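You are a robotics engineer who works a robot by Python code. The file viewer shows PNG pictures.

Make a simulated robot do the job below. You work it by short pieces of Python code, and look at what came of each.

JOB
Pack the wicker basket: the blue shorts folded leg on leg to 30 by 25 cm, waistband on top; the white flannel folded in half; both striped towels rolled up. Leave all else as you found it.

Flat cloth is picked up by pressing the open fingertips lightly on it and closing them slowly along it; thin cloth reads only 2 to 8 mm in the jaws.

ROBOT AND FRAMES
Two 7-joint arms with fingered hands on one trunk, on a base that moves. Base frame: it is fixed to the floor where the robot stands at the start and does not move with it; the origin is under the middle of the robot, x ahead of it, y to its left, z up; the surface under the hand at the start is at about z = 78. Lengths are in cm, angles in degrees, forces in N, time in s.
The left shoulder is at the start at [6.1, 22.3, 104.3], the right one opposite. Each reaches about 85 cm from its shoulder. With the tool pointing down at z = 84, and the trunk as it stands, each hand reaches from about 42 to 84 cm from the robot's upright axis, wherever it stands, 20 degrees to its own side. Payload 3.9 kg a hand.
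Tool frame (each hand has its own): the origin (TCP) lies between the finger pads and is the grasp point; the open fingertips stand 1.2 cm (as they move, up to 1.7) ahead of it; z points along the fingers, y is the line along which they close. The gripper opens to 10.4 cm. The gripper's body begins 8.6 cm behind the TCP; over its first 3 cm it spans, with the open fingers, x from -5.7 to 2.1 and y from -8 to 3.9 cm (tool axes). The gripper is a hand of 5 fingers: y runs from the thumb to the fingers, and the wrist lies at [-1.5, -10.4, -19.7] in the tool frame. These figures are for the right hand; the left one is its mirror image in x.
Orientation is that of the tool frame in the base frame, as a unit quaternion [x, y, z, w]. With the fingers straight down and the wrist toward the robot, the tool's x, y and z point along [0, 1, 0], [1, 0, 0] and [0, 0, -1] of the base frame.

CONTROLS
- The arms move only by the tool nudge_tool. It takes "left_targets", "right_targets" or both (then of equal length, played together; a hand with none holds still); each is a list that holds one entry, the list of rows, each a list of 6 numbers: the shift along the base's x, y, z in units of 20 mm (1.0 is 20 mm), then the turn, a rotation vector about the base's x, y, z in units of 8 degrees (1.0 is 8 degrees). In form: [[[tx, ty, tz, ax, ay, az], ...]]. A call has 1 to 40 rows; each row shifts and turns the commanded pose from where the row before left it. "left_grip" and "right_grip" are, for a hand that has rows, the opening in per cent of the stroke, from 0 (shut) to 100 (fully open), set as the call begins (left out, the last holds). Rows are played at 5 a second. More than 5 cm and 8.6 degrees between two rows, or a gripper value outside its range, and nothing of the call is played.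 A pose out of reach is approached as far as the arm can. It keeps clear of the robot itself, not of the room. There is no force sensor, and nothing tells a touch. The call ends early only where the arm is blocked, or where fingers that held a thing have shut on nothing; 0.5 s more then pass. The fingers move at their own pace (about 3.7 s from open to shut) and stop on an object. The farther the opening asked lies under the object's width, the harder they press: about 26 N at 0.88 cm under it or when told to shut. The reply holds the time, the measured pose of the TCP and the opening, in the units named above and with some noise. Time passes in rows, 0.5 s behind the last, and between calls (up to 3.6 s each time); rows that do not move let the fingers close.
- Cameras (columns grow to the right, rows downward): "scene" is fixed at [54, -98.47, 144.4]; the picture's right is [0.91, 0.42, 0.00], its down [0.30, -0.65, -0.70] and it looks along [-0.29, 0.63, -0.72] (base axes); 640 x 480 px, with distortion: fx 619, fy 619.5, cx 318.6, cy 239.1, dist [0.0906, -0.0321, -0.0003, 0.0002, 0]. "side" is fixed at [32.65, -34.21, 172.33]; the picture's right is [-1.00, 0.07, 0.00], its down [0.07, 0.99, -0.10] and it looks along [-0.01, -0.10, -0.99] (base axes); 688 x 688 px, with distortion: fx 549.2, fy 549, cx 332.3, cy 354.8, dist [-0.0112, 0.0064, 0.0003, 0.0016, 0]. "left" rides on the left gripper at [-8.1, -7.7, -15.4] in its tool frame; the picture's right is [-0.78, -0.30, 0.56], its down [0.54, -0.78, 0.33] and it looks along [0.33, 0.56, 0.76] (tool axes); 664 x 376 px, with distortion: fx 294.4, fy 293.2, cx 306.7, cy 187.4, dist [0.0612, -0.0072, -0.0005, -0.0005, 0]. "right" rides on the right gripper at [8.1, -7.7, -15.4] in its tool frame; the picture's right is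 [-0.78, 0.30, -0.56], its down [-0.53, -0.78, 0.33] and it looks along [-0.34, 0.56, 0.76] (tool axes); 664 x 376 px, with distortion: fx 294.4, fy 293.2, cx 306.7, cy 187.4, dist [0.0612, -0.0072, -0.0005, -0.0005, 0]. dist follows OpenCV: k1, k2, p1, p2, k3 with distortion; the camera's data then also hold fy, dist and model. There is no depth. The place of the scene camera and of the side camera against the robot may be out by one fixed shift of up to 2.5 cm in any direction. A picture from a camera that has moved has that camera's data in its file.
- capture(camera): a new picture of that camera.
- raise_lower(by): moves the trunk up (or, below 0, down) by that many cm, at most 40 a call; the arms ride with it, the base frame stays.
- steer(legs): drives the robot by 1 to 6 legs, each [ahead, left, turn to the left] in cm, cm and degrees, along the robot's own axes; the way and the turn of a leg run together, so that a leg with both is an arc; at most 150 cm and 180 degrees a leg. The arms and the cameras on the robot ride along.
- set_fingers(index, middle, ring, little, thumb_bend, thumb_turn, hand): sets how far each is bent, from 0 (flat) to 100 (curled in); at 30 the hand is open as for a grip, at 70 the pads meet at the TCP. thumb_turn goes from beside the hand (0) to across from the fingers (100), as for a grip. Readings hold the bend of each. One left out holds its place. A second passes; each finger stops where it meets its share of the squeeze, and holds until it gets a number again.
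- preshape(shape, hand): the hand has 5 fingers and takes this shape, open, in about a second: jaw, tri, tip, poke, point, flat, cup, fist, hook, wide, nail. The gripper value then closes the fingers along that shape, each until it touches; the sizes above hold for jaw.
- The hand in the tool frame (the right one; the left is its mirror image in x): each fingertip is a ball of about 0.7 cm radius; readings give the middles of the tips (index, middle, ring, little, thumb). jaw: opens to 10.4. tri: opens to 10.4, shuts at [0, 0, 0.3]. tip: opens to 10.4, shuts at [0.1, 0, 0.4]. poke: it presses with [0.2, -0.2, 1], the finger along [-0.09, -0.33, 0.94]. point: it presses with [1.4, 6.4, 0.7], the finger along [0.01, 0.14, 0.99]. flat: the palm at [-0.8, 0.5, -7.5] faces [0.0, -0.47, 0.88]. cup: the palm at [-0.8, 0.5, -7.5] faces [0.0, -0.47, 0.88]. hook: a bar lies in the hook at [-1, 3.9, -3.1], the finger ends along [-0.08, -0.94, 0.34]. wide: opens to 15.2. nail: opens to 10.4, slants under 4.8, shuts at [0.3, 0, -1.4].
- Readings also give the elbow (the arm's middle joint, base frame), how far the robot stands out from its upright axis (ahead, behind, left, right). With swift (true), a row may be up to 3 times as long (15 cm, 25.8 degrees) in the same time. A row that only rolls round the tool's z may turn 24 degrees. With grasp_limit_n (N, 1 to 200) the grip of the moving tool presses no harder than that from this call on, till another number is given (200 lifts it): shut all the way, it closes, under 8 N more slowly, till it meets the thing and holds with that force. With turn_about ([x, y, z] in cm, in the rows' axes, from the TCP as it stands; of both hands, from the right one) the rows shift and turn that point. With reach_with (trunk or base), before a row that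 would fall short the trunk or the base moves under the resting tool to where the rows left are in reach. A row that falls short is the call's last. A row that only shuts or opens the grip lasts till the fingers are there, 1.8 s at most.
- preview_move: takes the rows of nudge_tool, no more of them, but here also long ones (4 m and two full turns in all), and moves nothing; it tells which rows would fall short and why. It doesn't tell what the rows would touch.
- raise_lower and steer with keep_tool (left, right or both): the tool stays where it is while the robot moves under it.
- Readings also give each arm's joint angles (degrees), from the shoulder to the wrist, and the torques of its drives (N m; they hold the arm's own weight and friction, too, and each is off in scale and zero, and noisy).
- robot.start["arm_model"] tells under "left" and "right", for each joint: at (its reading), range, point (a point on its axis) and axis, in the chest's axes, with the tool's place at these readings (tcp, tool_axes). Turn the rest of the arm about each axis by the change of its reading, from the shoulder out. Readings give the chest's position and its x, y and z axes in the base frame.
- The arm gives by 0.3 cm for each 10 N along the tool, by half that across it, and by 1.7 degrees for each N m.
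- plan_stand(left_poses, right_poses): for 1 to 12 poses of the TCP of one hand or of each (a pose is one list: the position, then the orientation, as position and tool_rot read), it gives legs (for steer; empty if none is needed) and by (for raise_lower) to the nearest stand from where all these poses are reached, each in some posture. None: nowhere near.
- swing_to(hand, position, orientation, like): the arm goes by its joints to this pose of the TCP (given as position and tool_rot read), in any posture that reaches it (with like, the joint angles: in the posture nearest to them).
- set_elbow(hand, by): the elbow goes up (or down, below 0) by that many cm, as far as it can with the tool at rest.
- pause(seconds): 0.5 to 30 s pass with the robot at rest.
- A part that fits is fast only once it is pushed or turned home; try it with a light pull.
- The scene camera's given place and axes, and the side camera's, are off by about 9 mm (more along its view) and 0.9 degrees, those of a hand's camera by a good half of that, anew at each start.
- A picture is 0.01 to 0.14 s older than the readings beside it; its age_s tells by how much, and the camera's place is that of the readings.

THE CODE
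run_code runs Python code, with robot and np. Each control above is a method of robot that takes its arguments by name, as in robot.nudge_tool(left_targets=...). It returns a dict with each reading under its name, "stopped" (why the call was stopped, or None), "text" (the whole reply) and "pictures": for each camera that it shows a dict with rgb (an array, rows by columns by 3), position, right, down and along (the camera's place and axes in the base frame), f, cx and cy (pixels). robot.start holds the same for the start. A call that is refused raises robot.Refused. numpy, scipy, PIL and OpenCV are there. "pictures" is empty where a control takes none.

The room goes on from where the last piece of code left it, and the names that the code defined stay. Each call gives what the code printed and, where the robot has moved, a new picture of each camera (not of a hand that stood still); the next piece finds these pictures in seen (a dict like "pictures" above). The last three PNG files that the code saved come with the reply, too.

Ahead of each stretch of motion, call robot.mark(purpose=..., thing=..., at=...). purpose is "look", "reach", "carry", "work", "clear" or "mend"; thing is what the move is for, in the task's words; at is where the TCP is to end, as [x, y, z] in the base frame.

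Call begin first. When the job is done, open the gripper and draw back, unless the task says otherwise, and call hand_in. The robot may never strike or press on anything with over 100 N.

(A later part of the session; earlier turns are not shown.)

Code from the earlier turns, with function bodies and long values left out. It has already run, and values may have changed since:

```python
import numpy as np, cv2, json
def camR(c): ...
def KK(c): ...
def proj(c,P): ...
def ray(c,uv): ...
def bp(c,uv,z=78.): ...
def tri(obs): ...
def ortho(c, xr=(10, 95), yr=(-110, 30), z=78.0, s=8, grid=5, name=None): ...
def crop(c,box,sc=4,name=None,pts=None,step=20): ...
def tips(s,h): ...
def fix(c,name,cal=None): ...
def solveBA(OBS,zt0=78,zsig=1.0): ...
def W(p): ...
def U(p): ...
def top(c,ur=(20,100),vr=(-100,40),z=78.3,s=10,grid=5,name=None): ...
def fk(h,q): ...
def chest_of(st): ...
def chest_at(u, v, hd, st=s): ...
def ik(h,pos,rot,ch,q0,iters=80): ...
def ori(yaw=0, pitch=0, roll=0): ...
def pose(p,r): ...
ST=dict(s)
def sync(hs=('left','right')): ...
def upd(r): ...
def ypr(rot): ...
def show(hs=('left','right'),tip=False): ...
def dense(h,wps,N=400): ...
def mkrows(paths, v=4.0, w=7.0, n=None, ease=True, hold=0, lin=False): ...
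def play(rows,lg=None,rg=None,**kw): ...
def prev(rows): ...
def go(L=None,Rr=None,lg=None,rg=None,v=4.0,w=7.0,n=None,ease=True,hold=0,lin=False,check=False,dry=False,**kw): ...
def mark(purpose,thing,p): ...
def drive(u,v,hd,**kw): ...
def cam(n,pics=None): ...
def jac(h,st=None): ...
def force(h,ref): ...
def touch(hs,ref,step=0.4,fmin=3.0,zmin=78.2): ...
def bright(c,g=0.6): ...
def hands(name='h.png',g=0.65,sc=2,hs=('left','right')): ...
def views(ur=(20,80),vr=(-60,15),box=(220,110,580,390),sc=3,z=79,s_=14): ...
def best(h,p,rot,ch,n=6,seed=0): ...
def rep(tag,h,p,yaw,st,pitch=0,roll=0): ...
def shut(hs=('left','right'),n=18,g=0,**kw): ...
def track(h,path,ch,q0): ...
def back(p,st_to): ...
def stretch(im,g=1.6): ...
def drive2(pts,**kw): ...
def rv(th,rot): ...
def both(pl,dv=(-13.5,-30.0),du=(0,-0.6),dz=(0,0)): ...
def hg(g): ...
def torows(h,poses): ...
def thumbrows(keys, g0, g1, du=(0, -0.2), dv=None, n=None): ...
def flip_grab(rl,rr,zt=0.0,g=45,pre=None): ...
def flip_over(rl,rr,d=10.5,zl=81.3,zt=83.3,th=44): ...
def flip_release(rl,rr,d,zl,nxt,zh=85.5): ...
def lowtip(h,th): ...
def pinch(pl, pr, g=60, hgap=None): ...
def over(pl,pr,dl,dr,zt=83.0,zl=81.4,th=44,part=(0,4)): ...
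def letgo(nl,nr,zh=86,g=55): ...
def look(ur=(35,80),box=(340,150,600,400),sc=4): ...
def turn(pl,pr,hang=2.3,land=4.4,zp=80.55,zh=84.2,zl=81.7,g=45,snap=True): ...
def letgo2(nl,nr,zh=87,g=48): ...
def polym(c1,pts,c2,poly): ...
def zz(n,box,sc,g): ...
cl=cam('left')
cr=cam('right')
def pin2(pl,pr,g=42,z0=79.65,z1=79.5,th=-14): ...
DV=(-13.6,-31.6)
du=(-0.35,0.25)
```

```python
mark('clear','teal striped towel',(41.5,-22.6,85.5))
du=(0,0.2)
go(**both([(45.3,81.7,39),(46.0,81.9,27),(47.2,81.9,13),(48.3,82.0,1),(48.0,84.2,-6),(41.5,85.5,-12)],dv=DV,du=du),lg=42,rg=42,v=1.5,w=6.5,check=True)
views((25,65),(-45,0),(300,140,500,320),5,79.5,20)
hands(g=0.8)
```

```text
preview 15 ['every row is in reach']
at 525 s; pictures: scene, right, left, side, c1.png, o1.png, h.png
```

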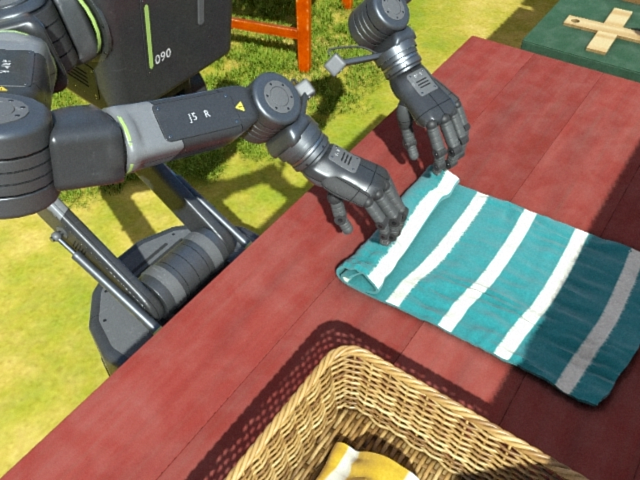

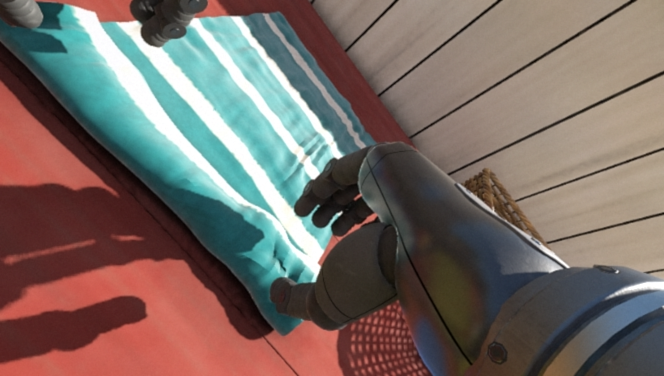

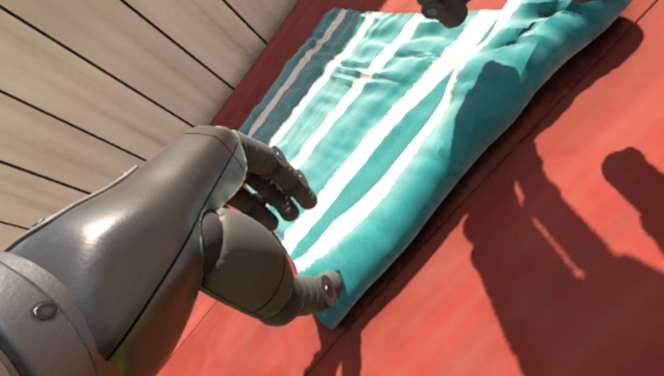

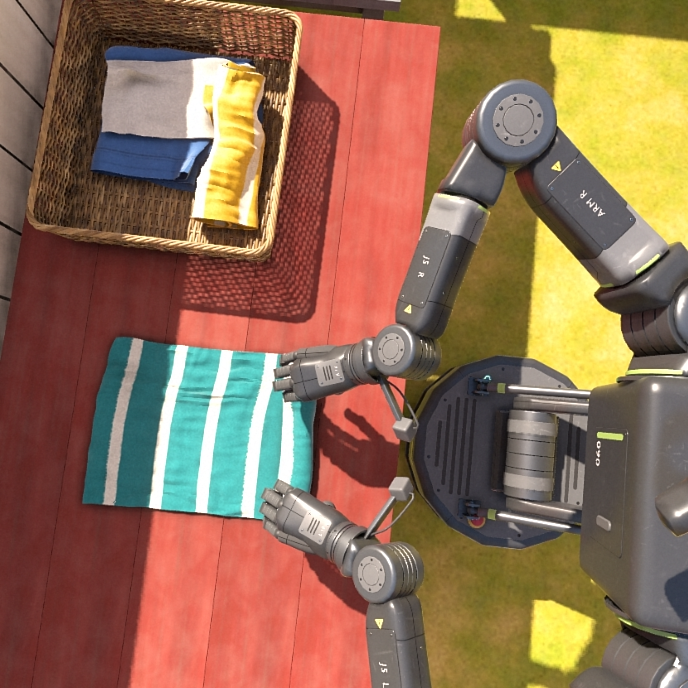

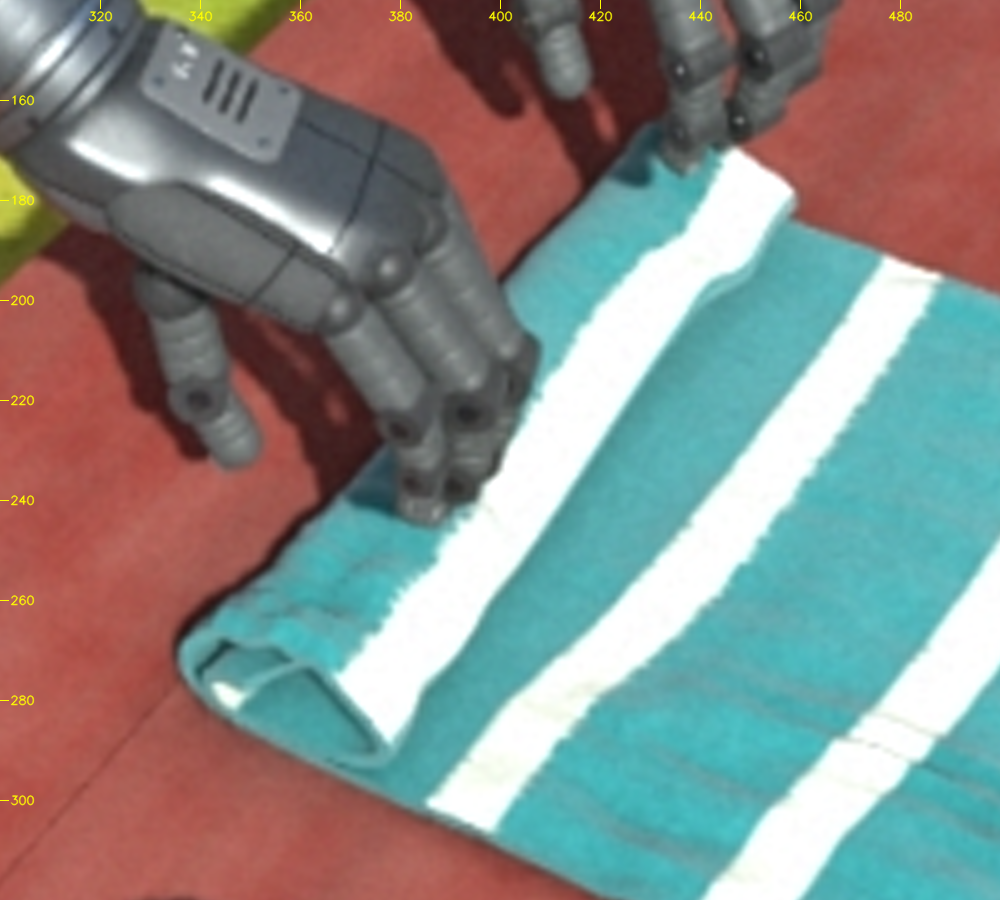

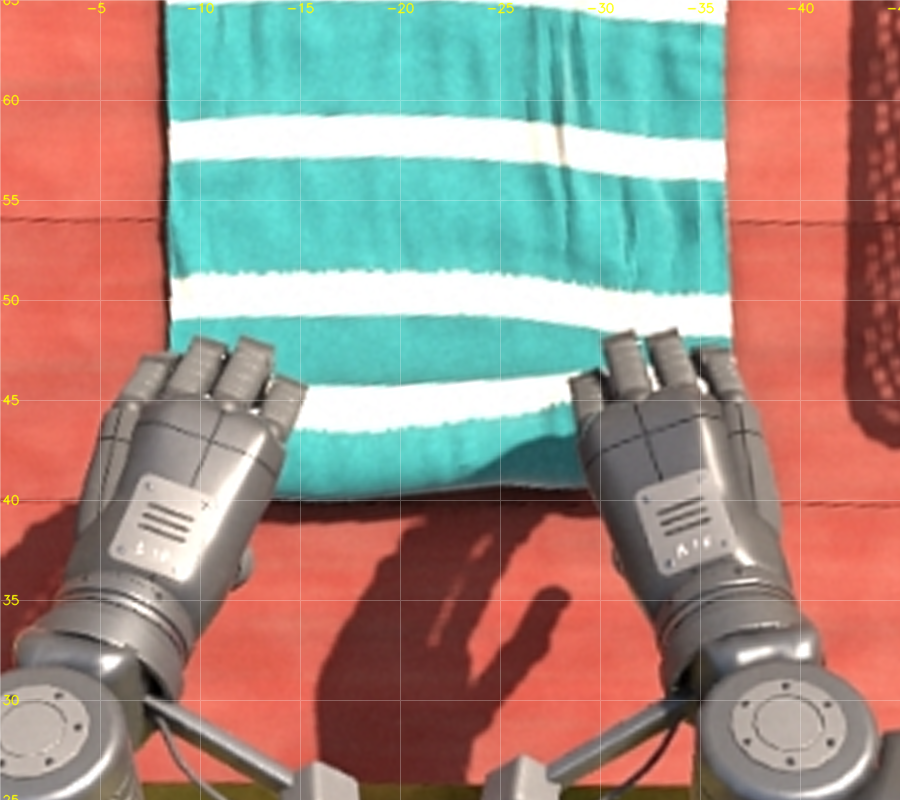

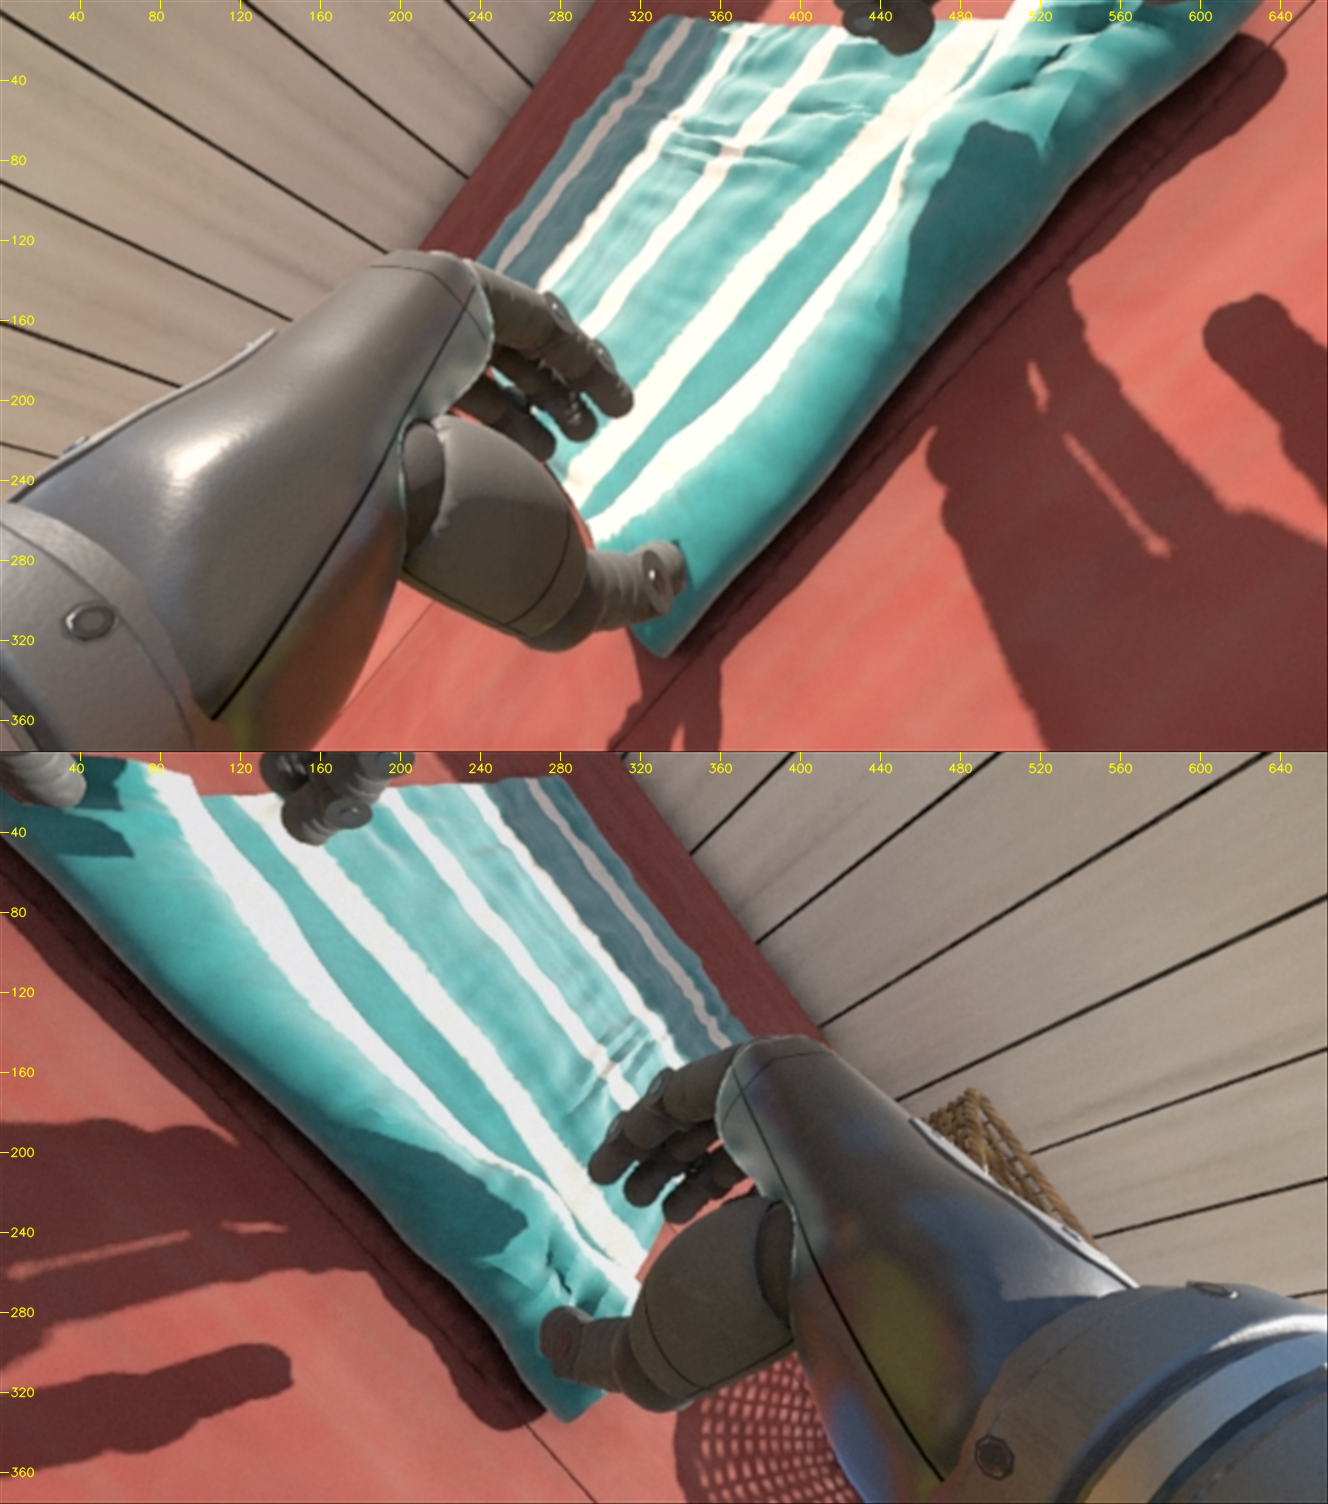

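```python
mark('work','teal striped towel',(36,-22.6,82.5))
DV=(-13.8,-31.4)
pin2(40.7,41.2,g=42,z0=79.95,z1=79.75,th=-15)
go(**both([(-2.4,80.7,-10),(-4.4,82.3,-2)],dv=DV,du=(40.6,41.2)),v=1.6,w=5,check=True)
views((25,65),(-45,0),(280,140,480,320),5,79.0,20)
hands(g=0.8)
```

```text
preview 5 ['every row is in reach']
z [80.08 80.03] 80.16 80.09 bend [64.0, 66.0, 70.0, 71.0, 70.0, 100.0] [66.0, 67.0, 71.0, 71.0, 70.0, 100.0] gap 0.43 0.09 low -1.44 -1.29
preview 4 ['every row is in reach']
at 531 s; pictures: scene, right, left, side, c1.png, o1.png, h.png
```

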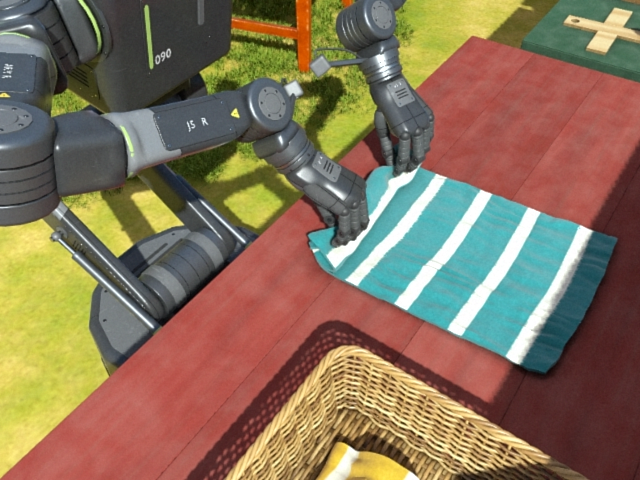

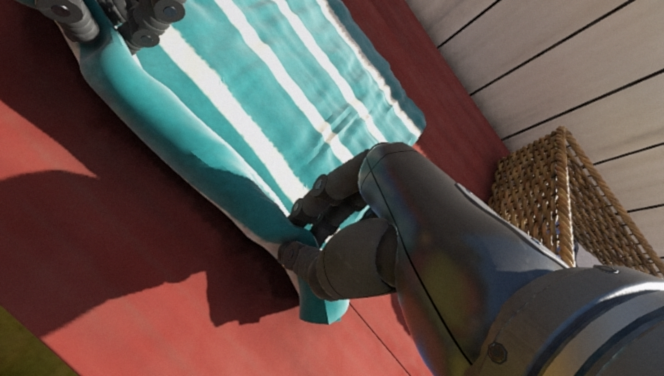

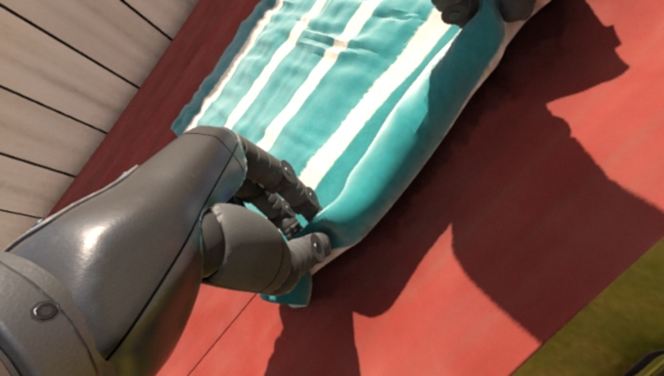

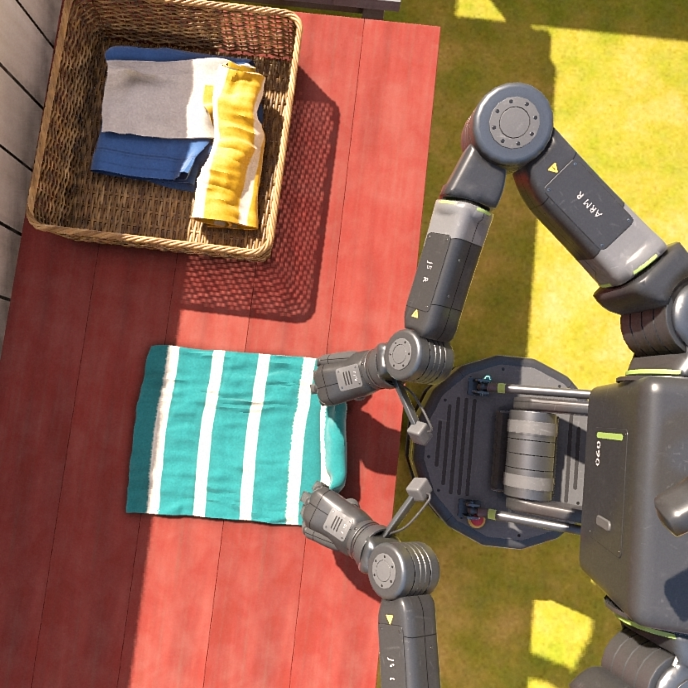

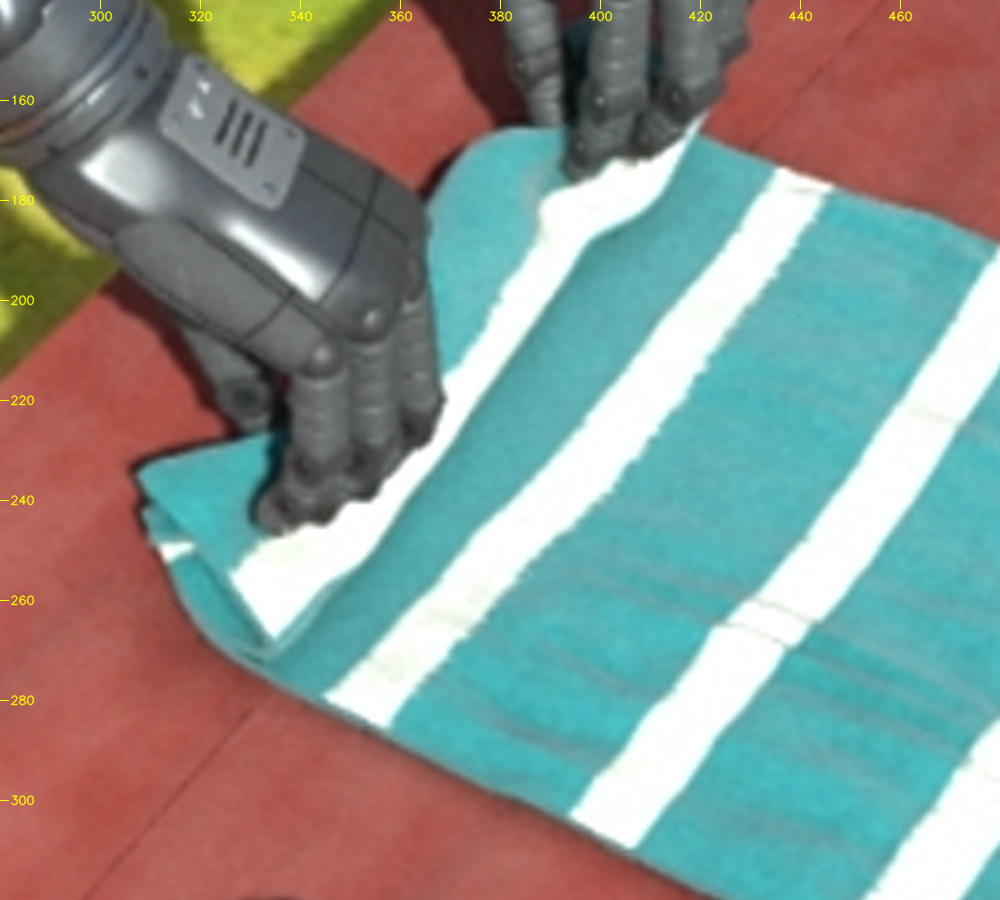

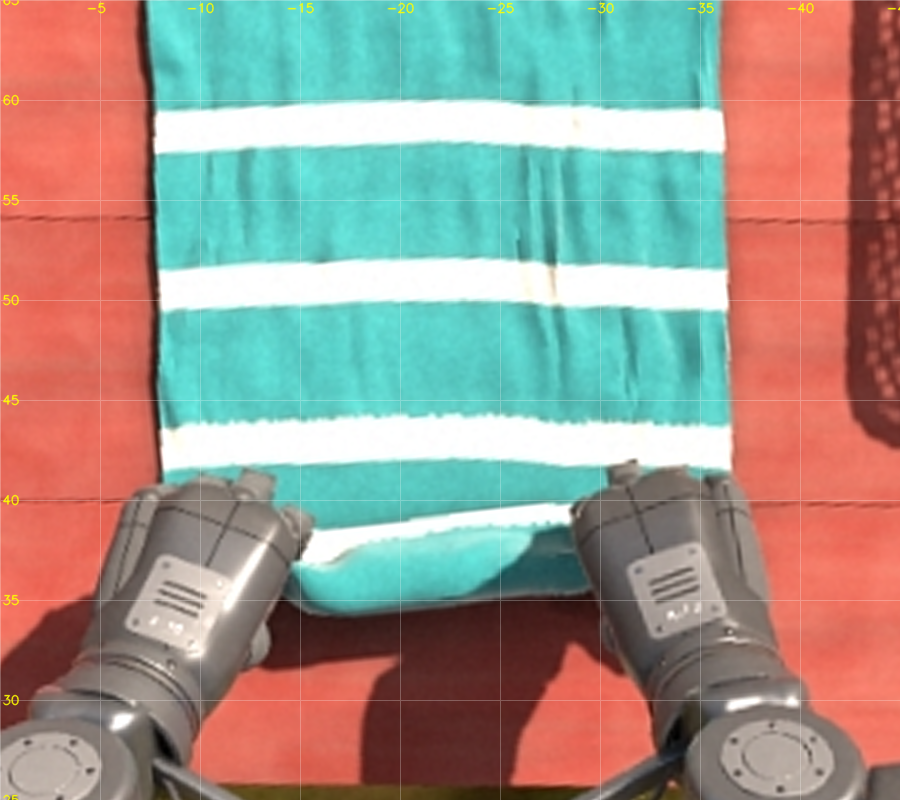

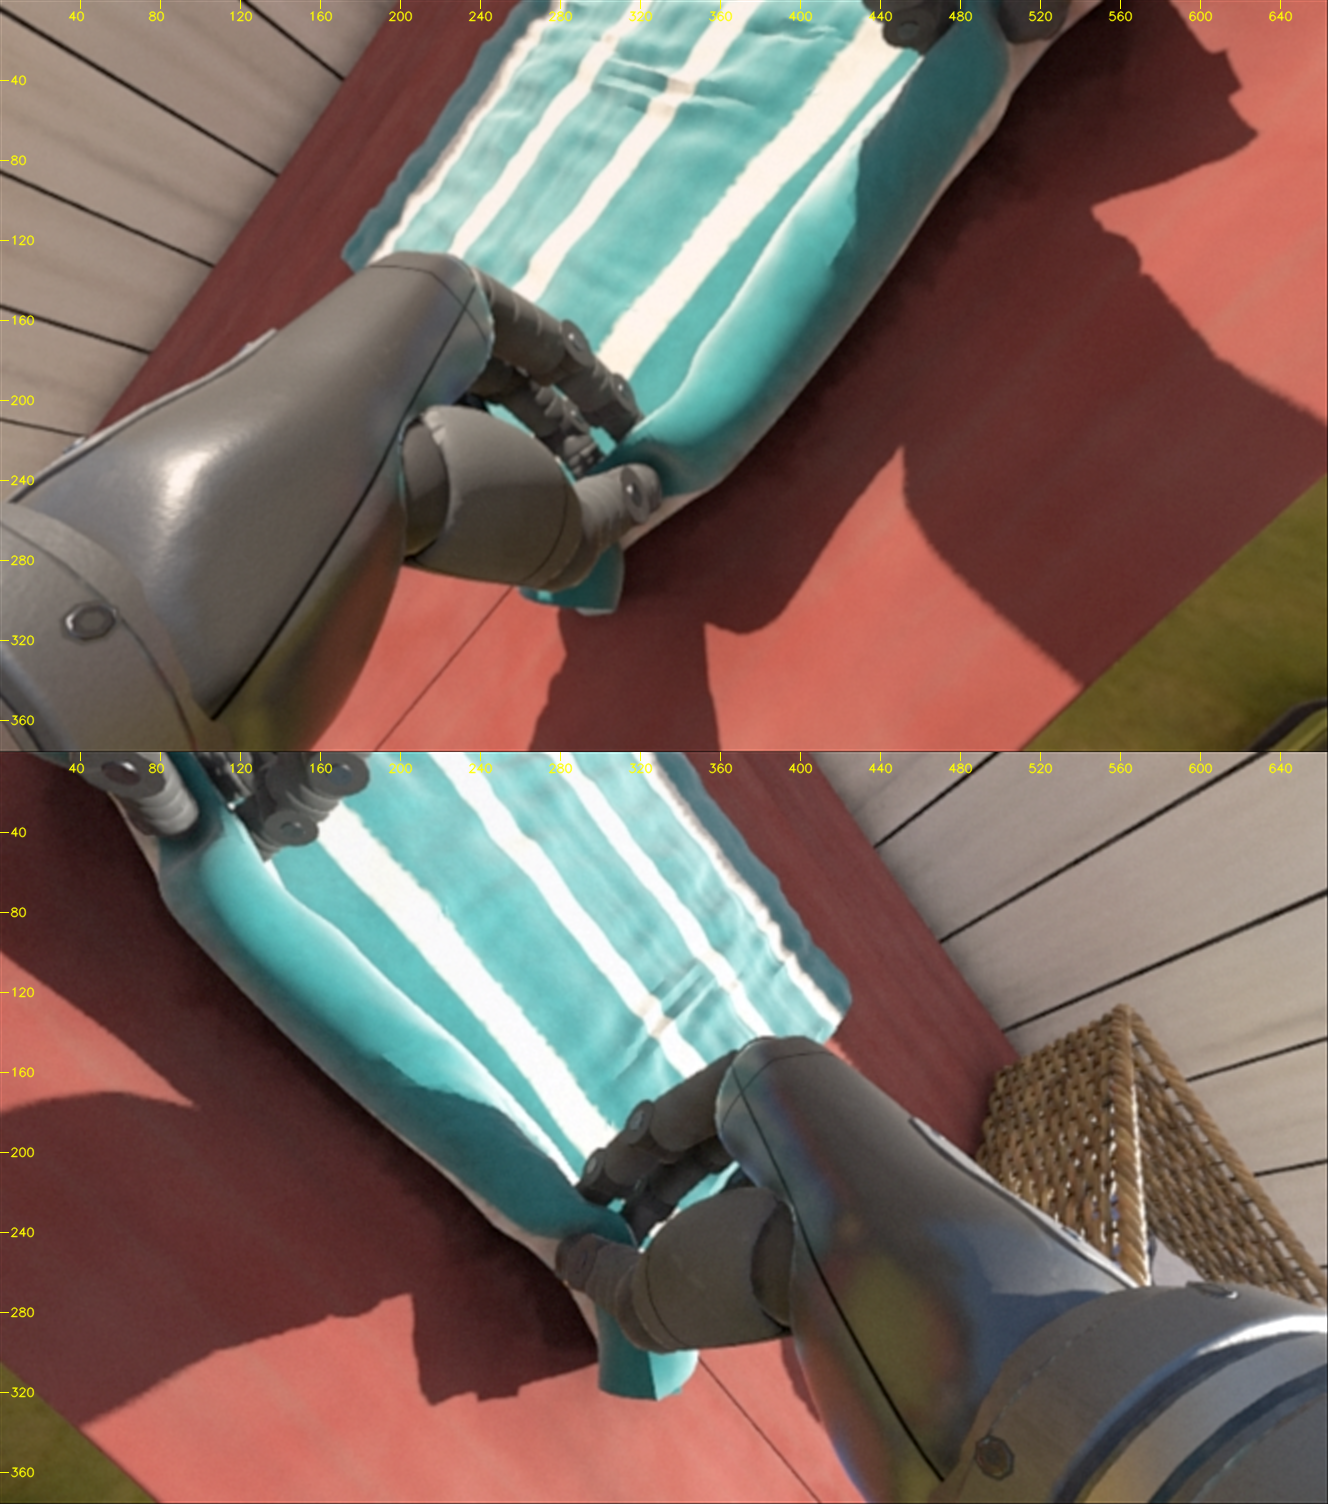

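```python
mark('work','teal striped towel',(43,-22.6,81.9))
du=(-0.2,0.1)
go(**both([(37.7,83.5,10),(40.4,83.5,28),(43.0,81.9,44)],dv=DV,du=du),v=1.8,w=6,check=True)
crop(cam('scene'),(300,140,500,320),5,'c0.png')
mark('clear','teal striped towel',(40,-22.6,86))
go(**both([(43.6,82.0,39),(44.3,82.2,27),(45.5,82.3,13),(46.6,82.5,1),(46.3,84.7,-6),(40,86,-13)],dv=DV,du=du),lg=42,rg=42,v=1.5,w=6.5,check=True)
views((25,75),(-45,0),(290,140,490,320),5,80,18)
```

```text
preview 9 ['every row is in reach']
preview 15 ['every row is in reach']
at 537 s; pictures: scene, right, left, side, c0.png, c1.png, o1.png
```

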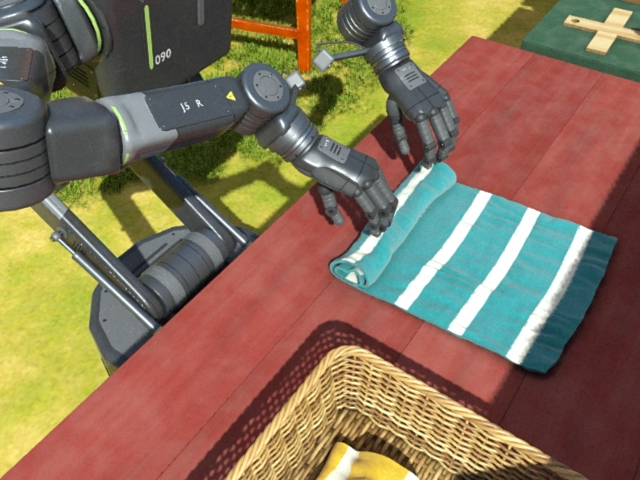

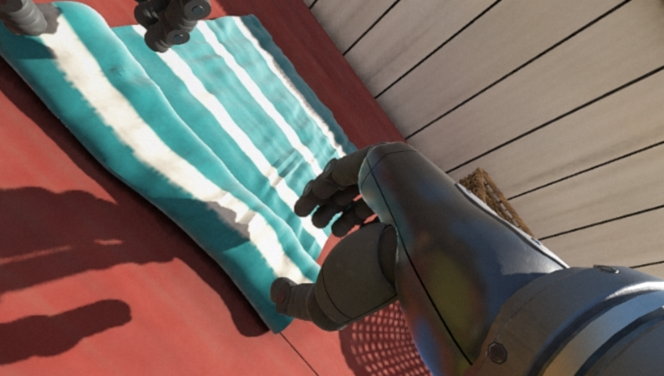

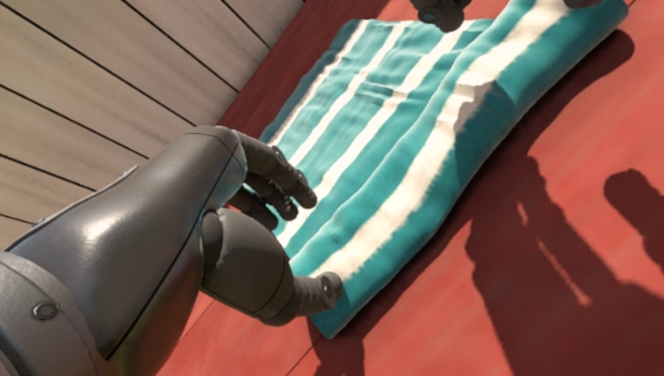

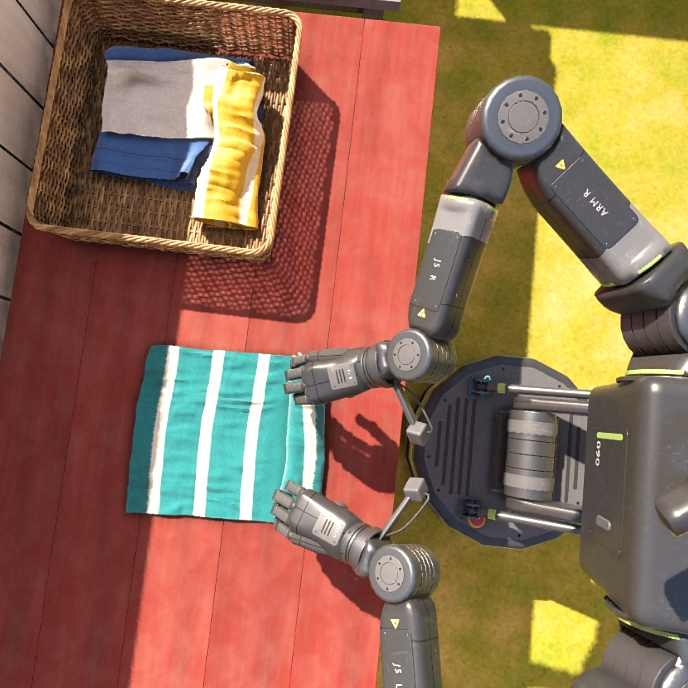

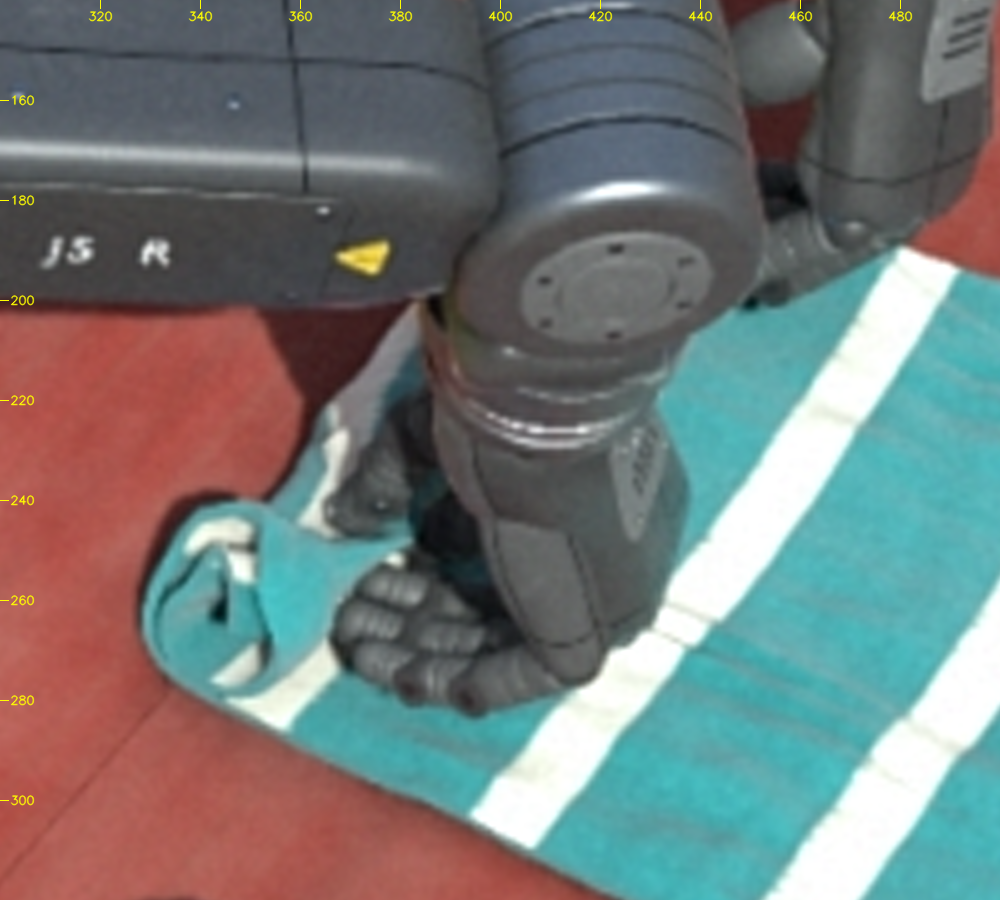

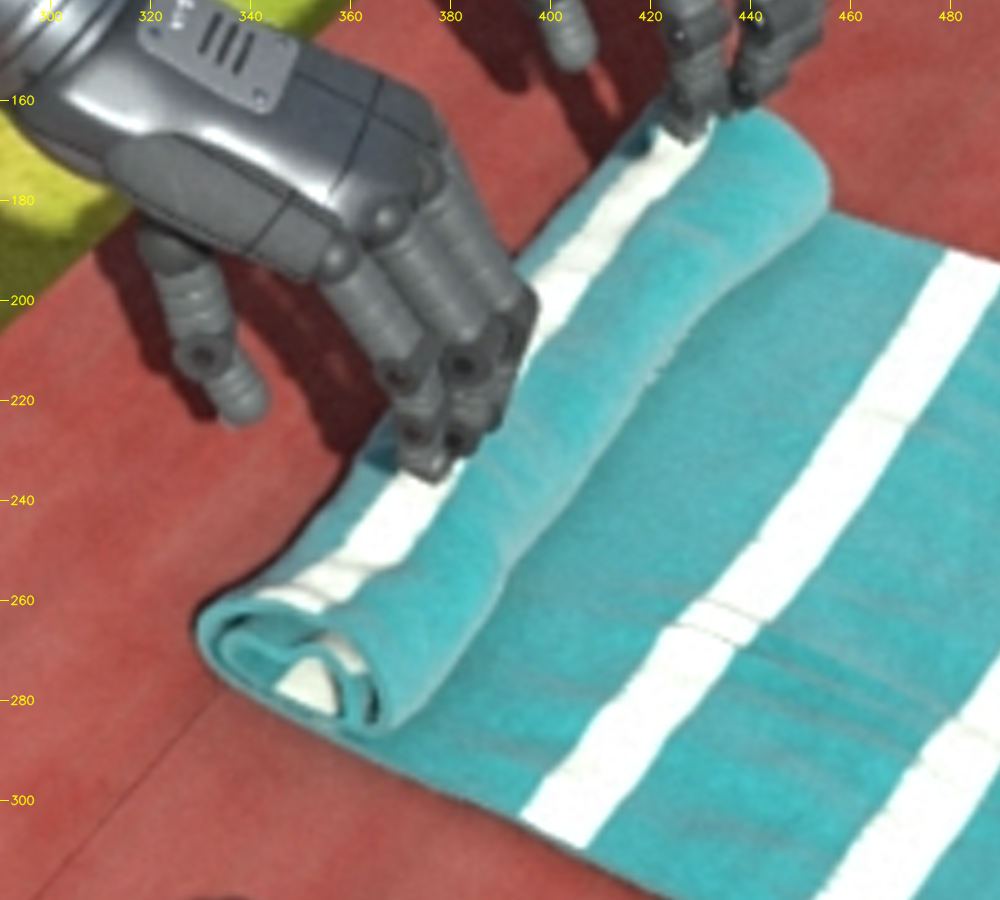

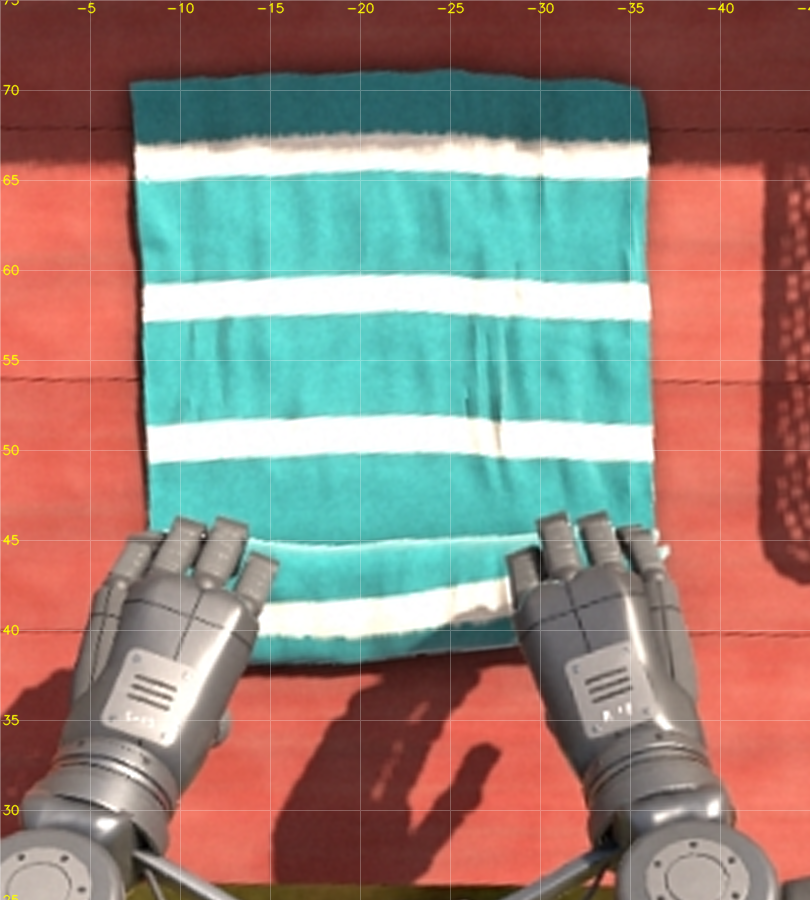

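```python
mark('work','teal striped towel',(35.5,-22.4,82.8))
DV=(-13.6,-31.2)
pin2(38.9,39.8,g=42,z0=80.1,z1=79.95,th=-15)
go(**both([(-2.0,81.0,-10),(-3.6,82.9,-1)],dv=DV,du=(38.9,39.7)),v=1.6,w=5,check=True)
views((25,75),(-45,0),(280,140,480,320),5,79.0,18)
hands(g=0.8)
```

```text
preview 5 ['every row is in reach']
z [80.2  80.12] 80.26 80.17 bend [65.0, 65.0, 71.0, 70.0, 70.0, 100.0] [67.0, 68.0, 71.0, 71.0, 69.0, 100.0] gap 0.22 0.03 low -1.51 -1.14
preview 4 ['every row is in reach']
at 542 s; pictures: scene, right, left, side, c1.png, o1.png, h.png
```

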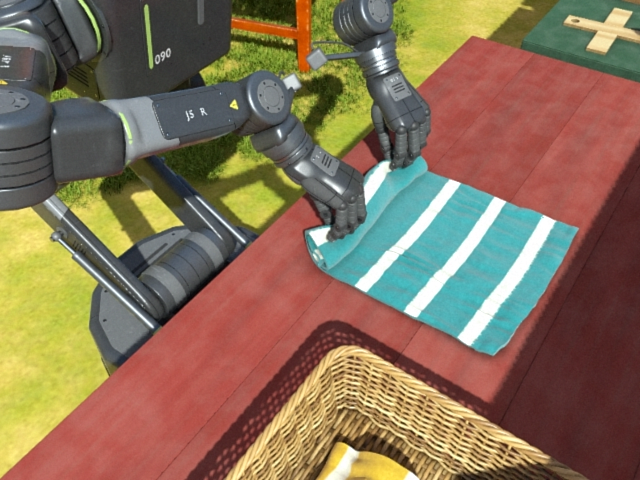

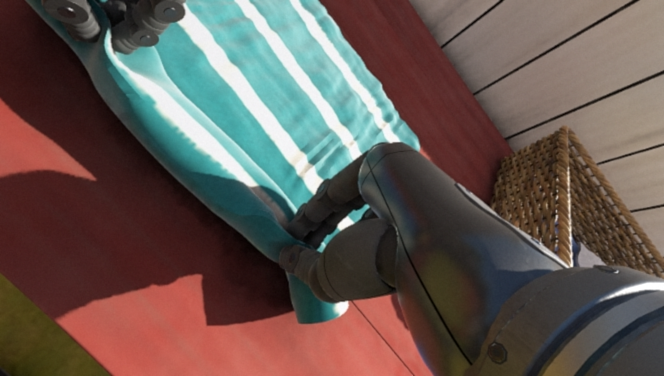

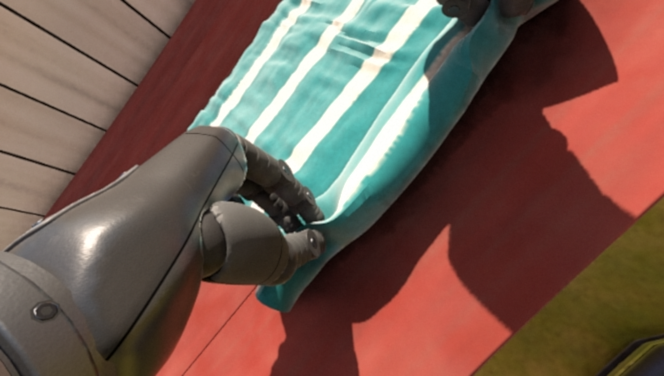

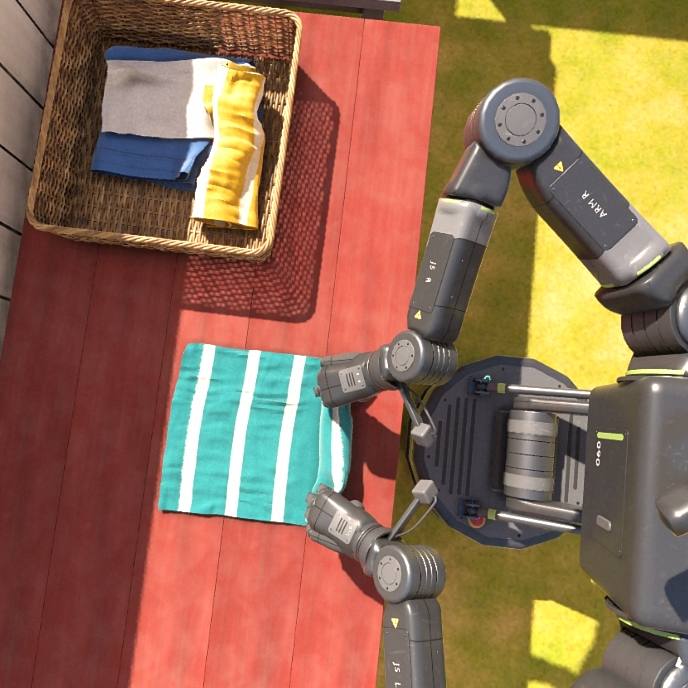

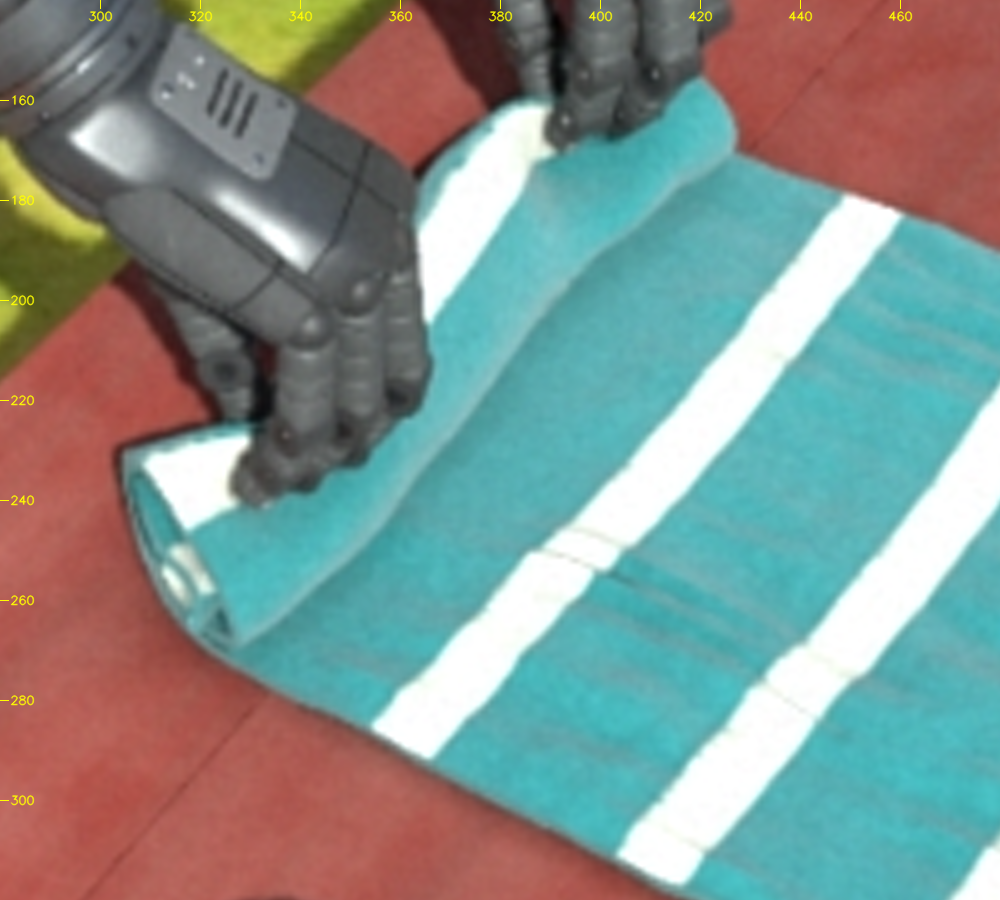

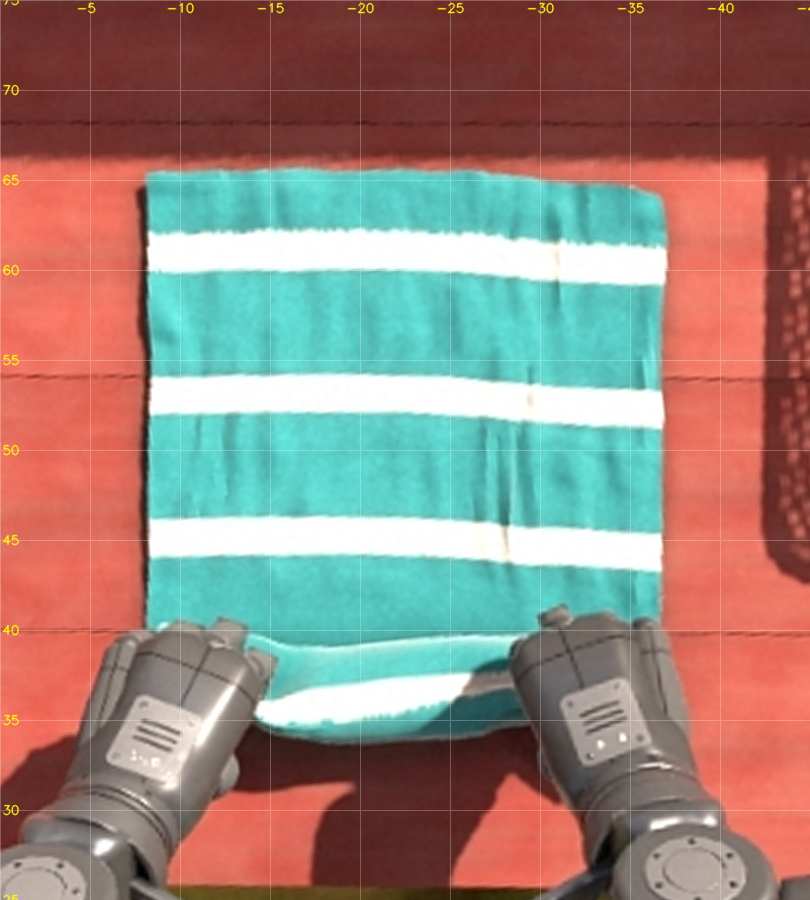

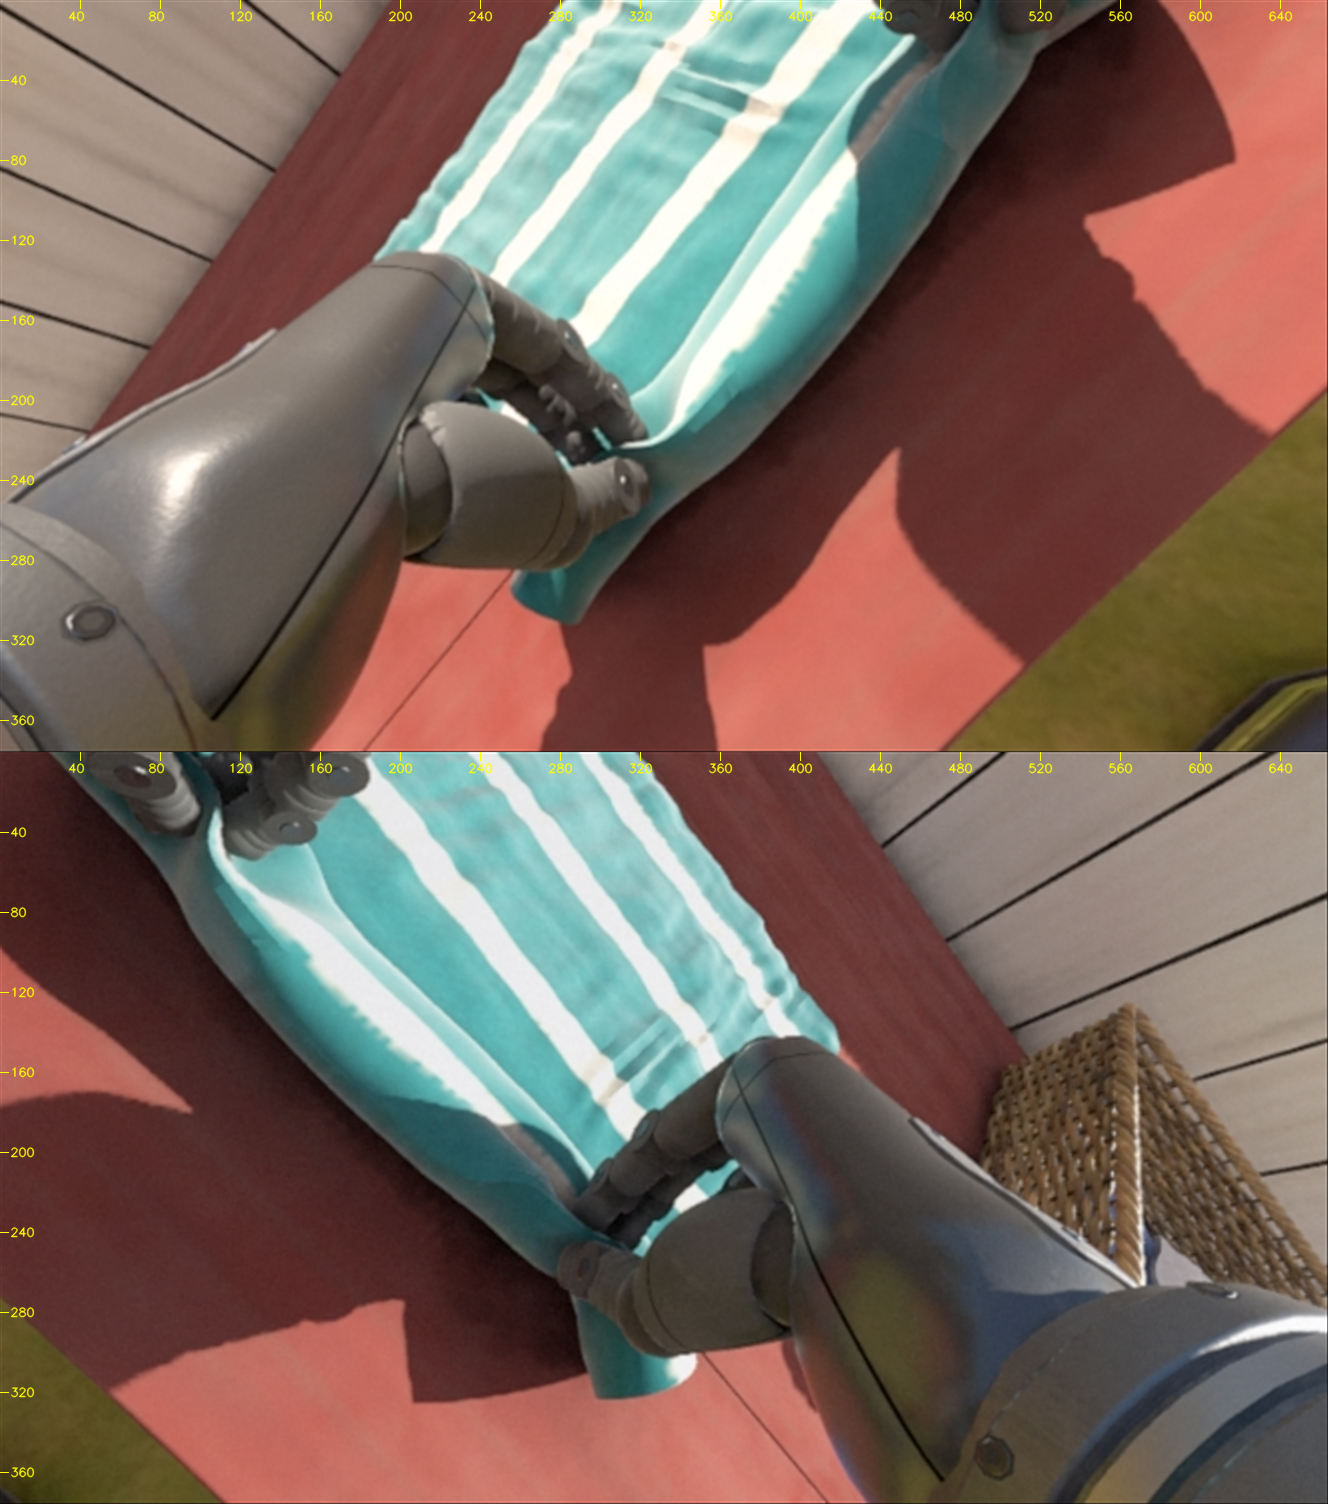

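```python
mark('work','teal striped towel',(43.4,-22.4,82.2))
du=(-0.1,0.1)
go(**both([(37.5,84.0,10),(40.5,84.0,28),(43.4,82.2,44)],dv=DV,du=du),v=1.8,w=6,check=True)
crop(cam('scene'),(300,140,500,320),5,'c0.png')
mark('clear','teal striped towel',(40,-22.4,86.5))
go(**both([(44.0,82.3,39),(44.7,82.6,27),(45.9,82.8,13),(47.0,83.0,1),(46.6,85.2,-6),(40,86.5,-13)],dv=DV,du=du),lg=42,rg=42,v=1.5,w=6.5,check=True)
views((25,75),(-45,0),(290,140,490,320),5,80,18)
```

```text
preview 9 ['every row is in reach']
preview 15 ['every row is in reach']
at 548 s; pictures: scene, right, left, side, c0.png, c1.png, o1.png
```

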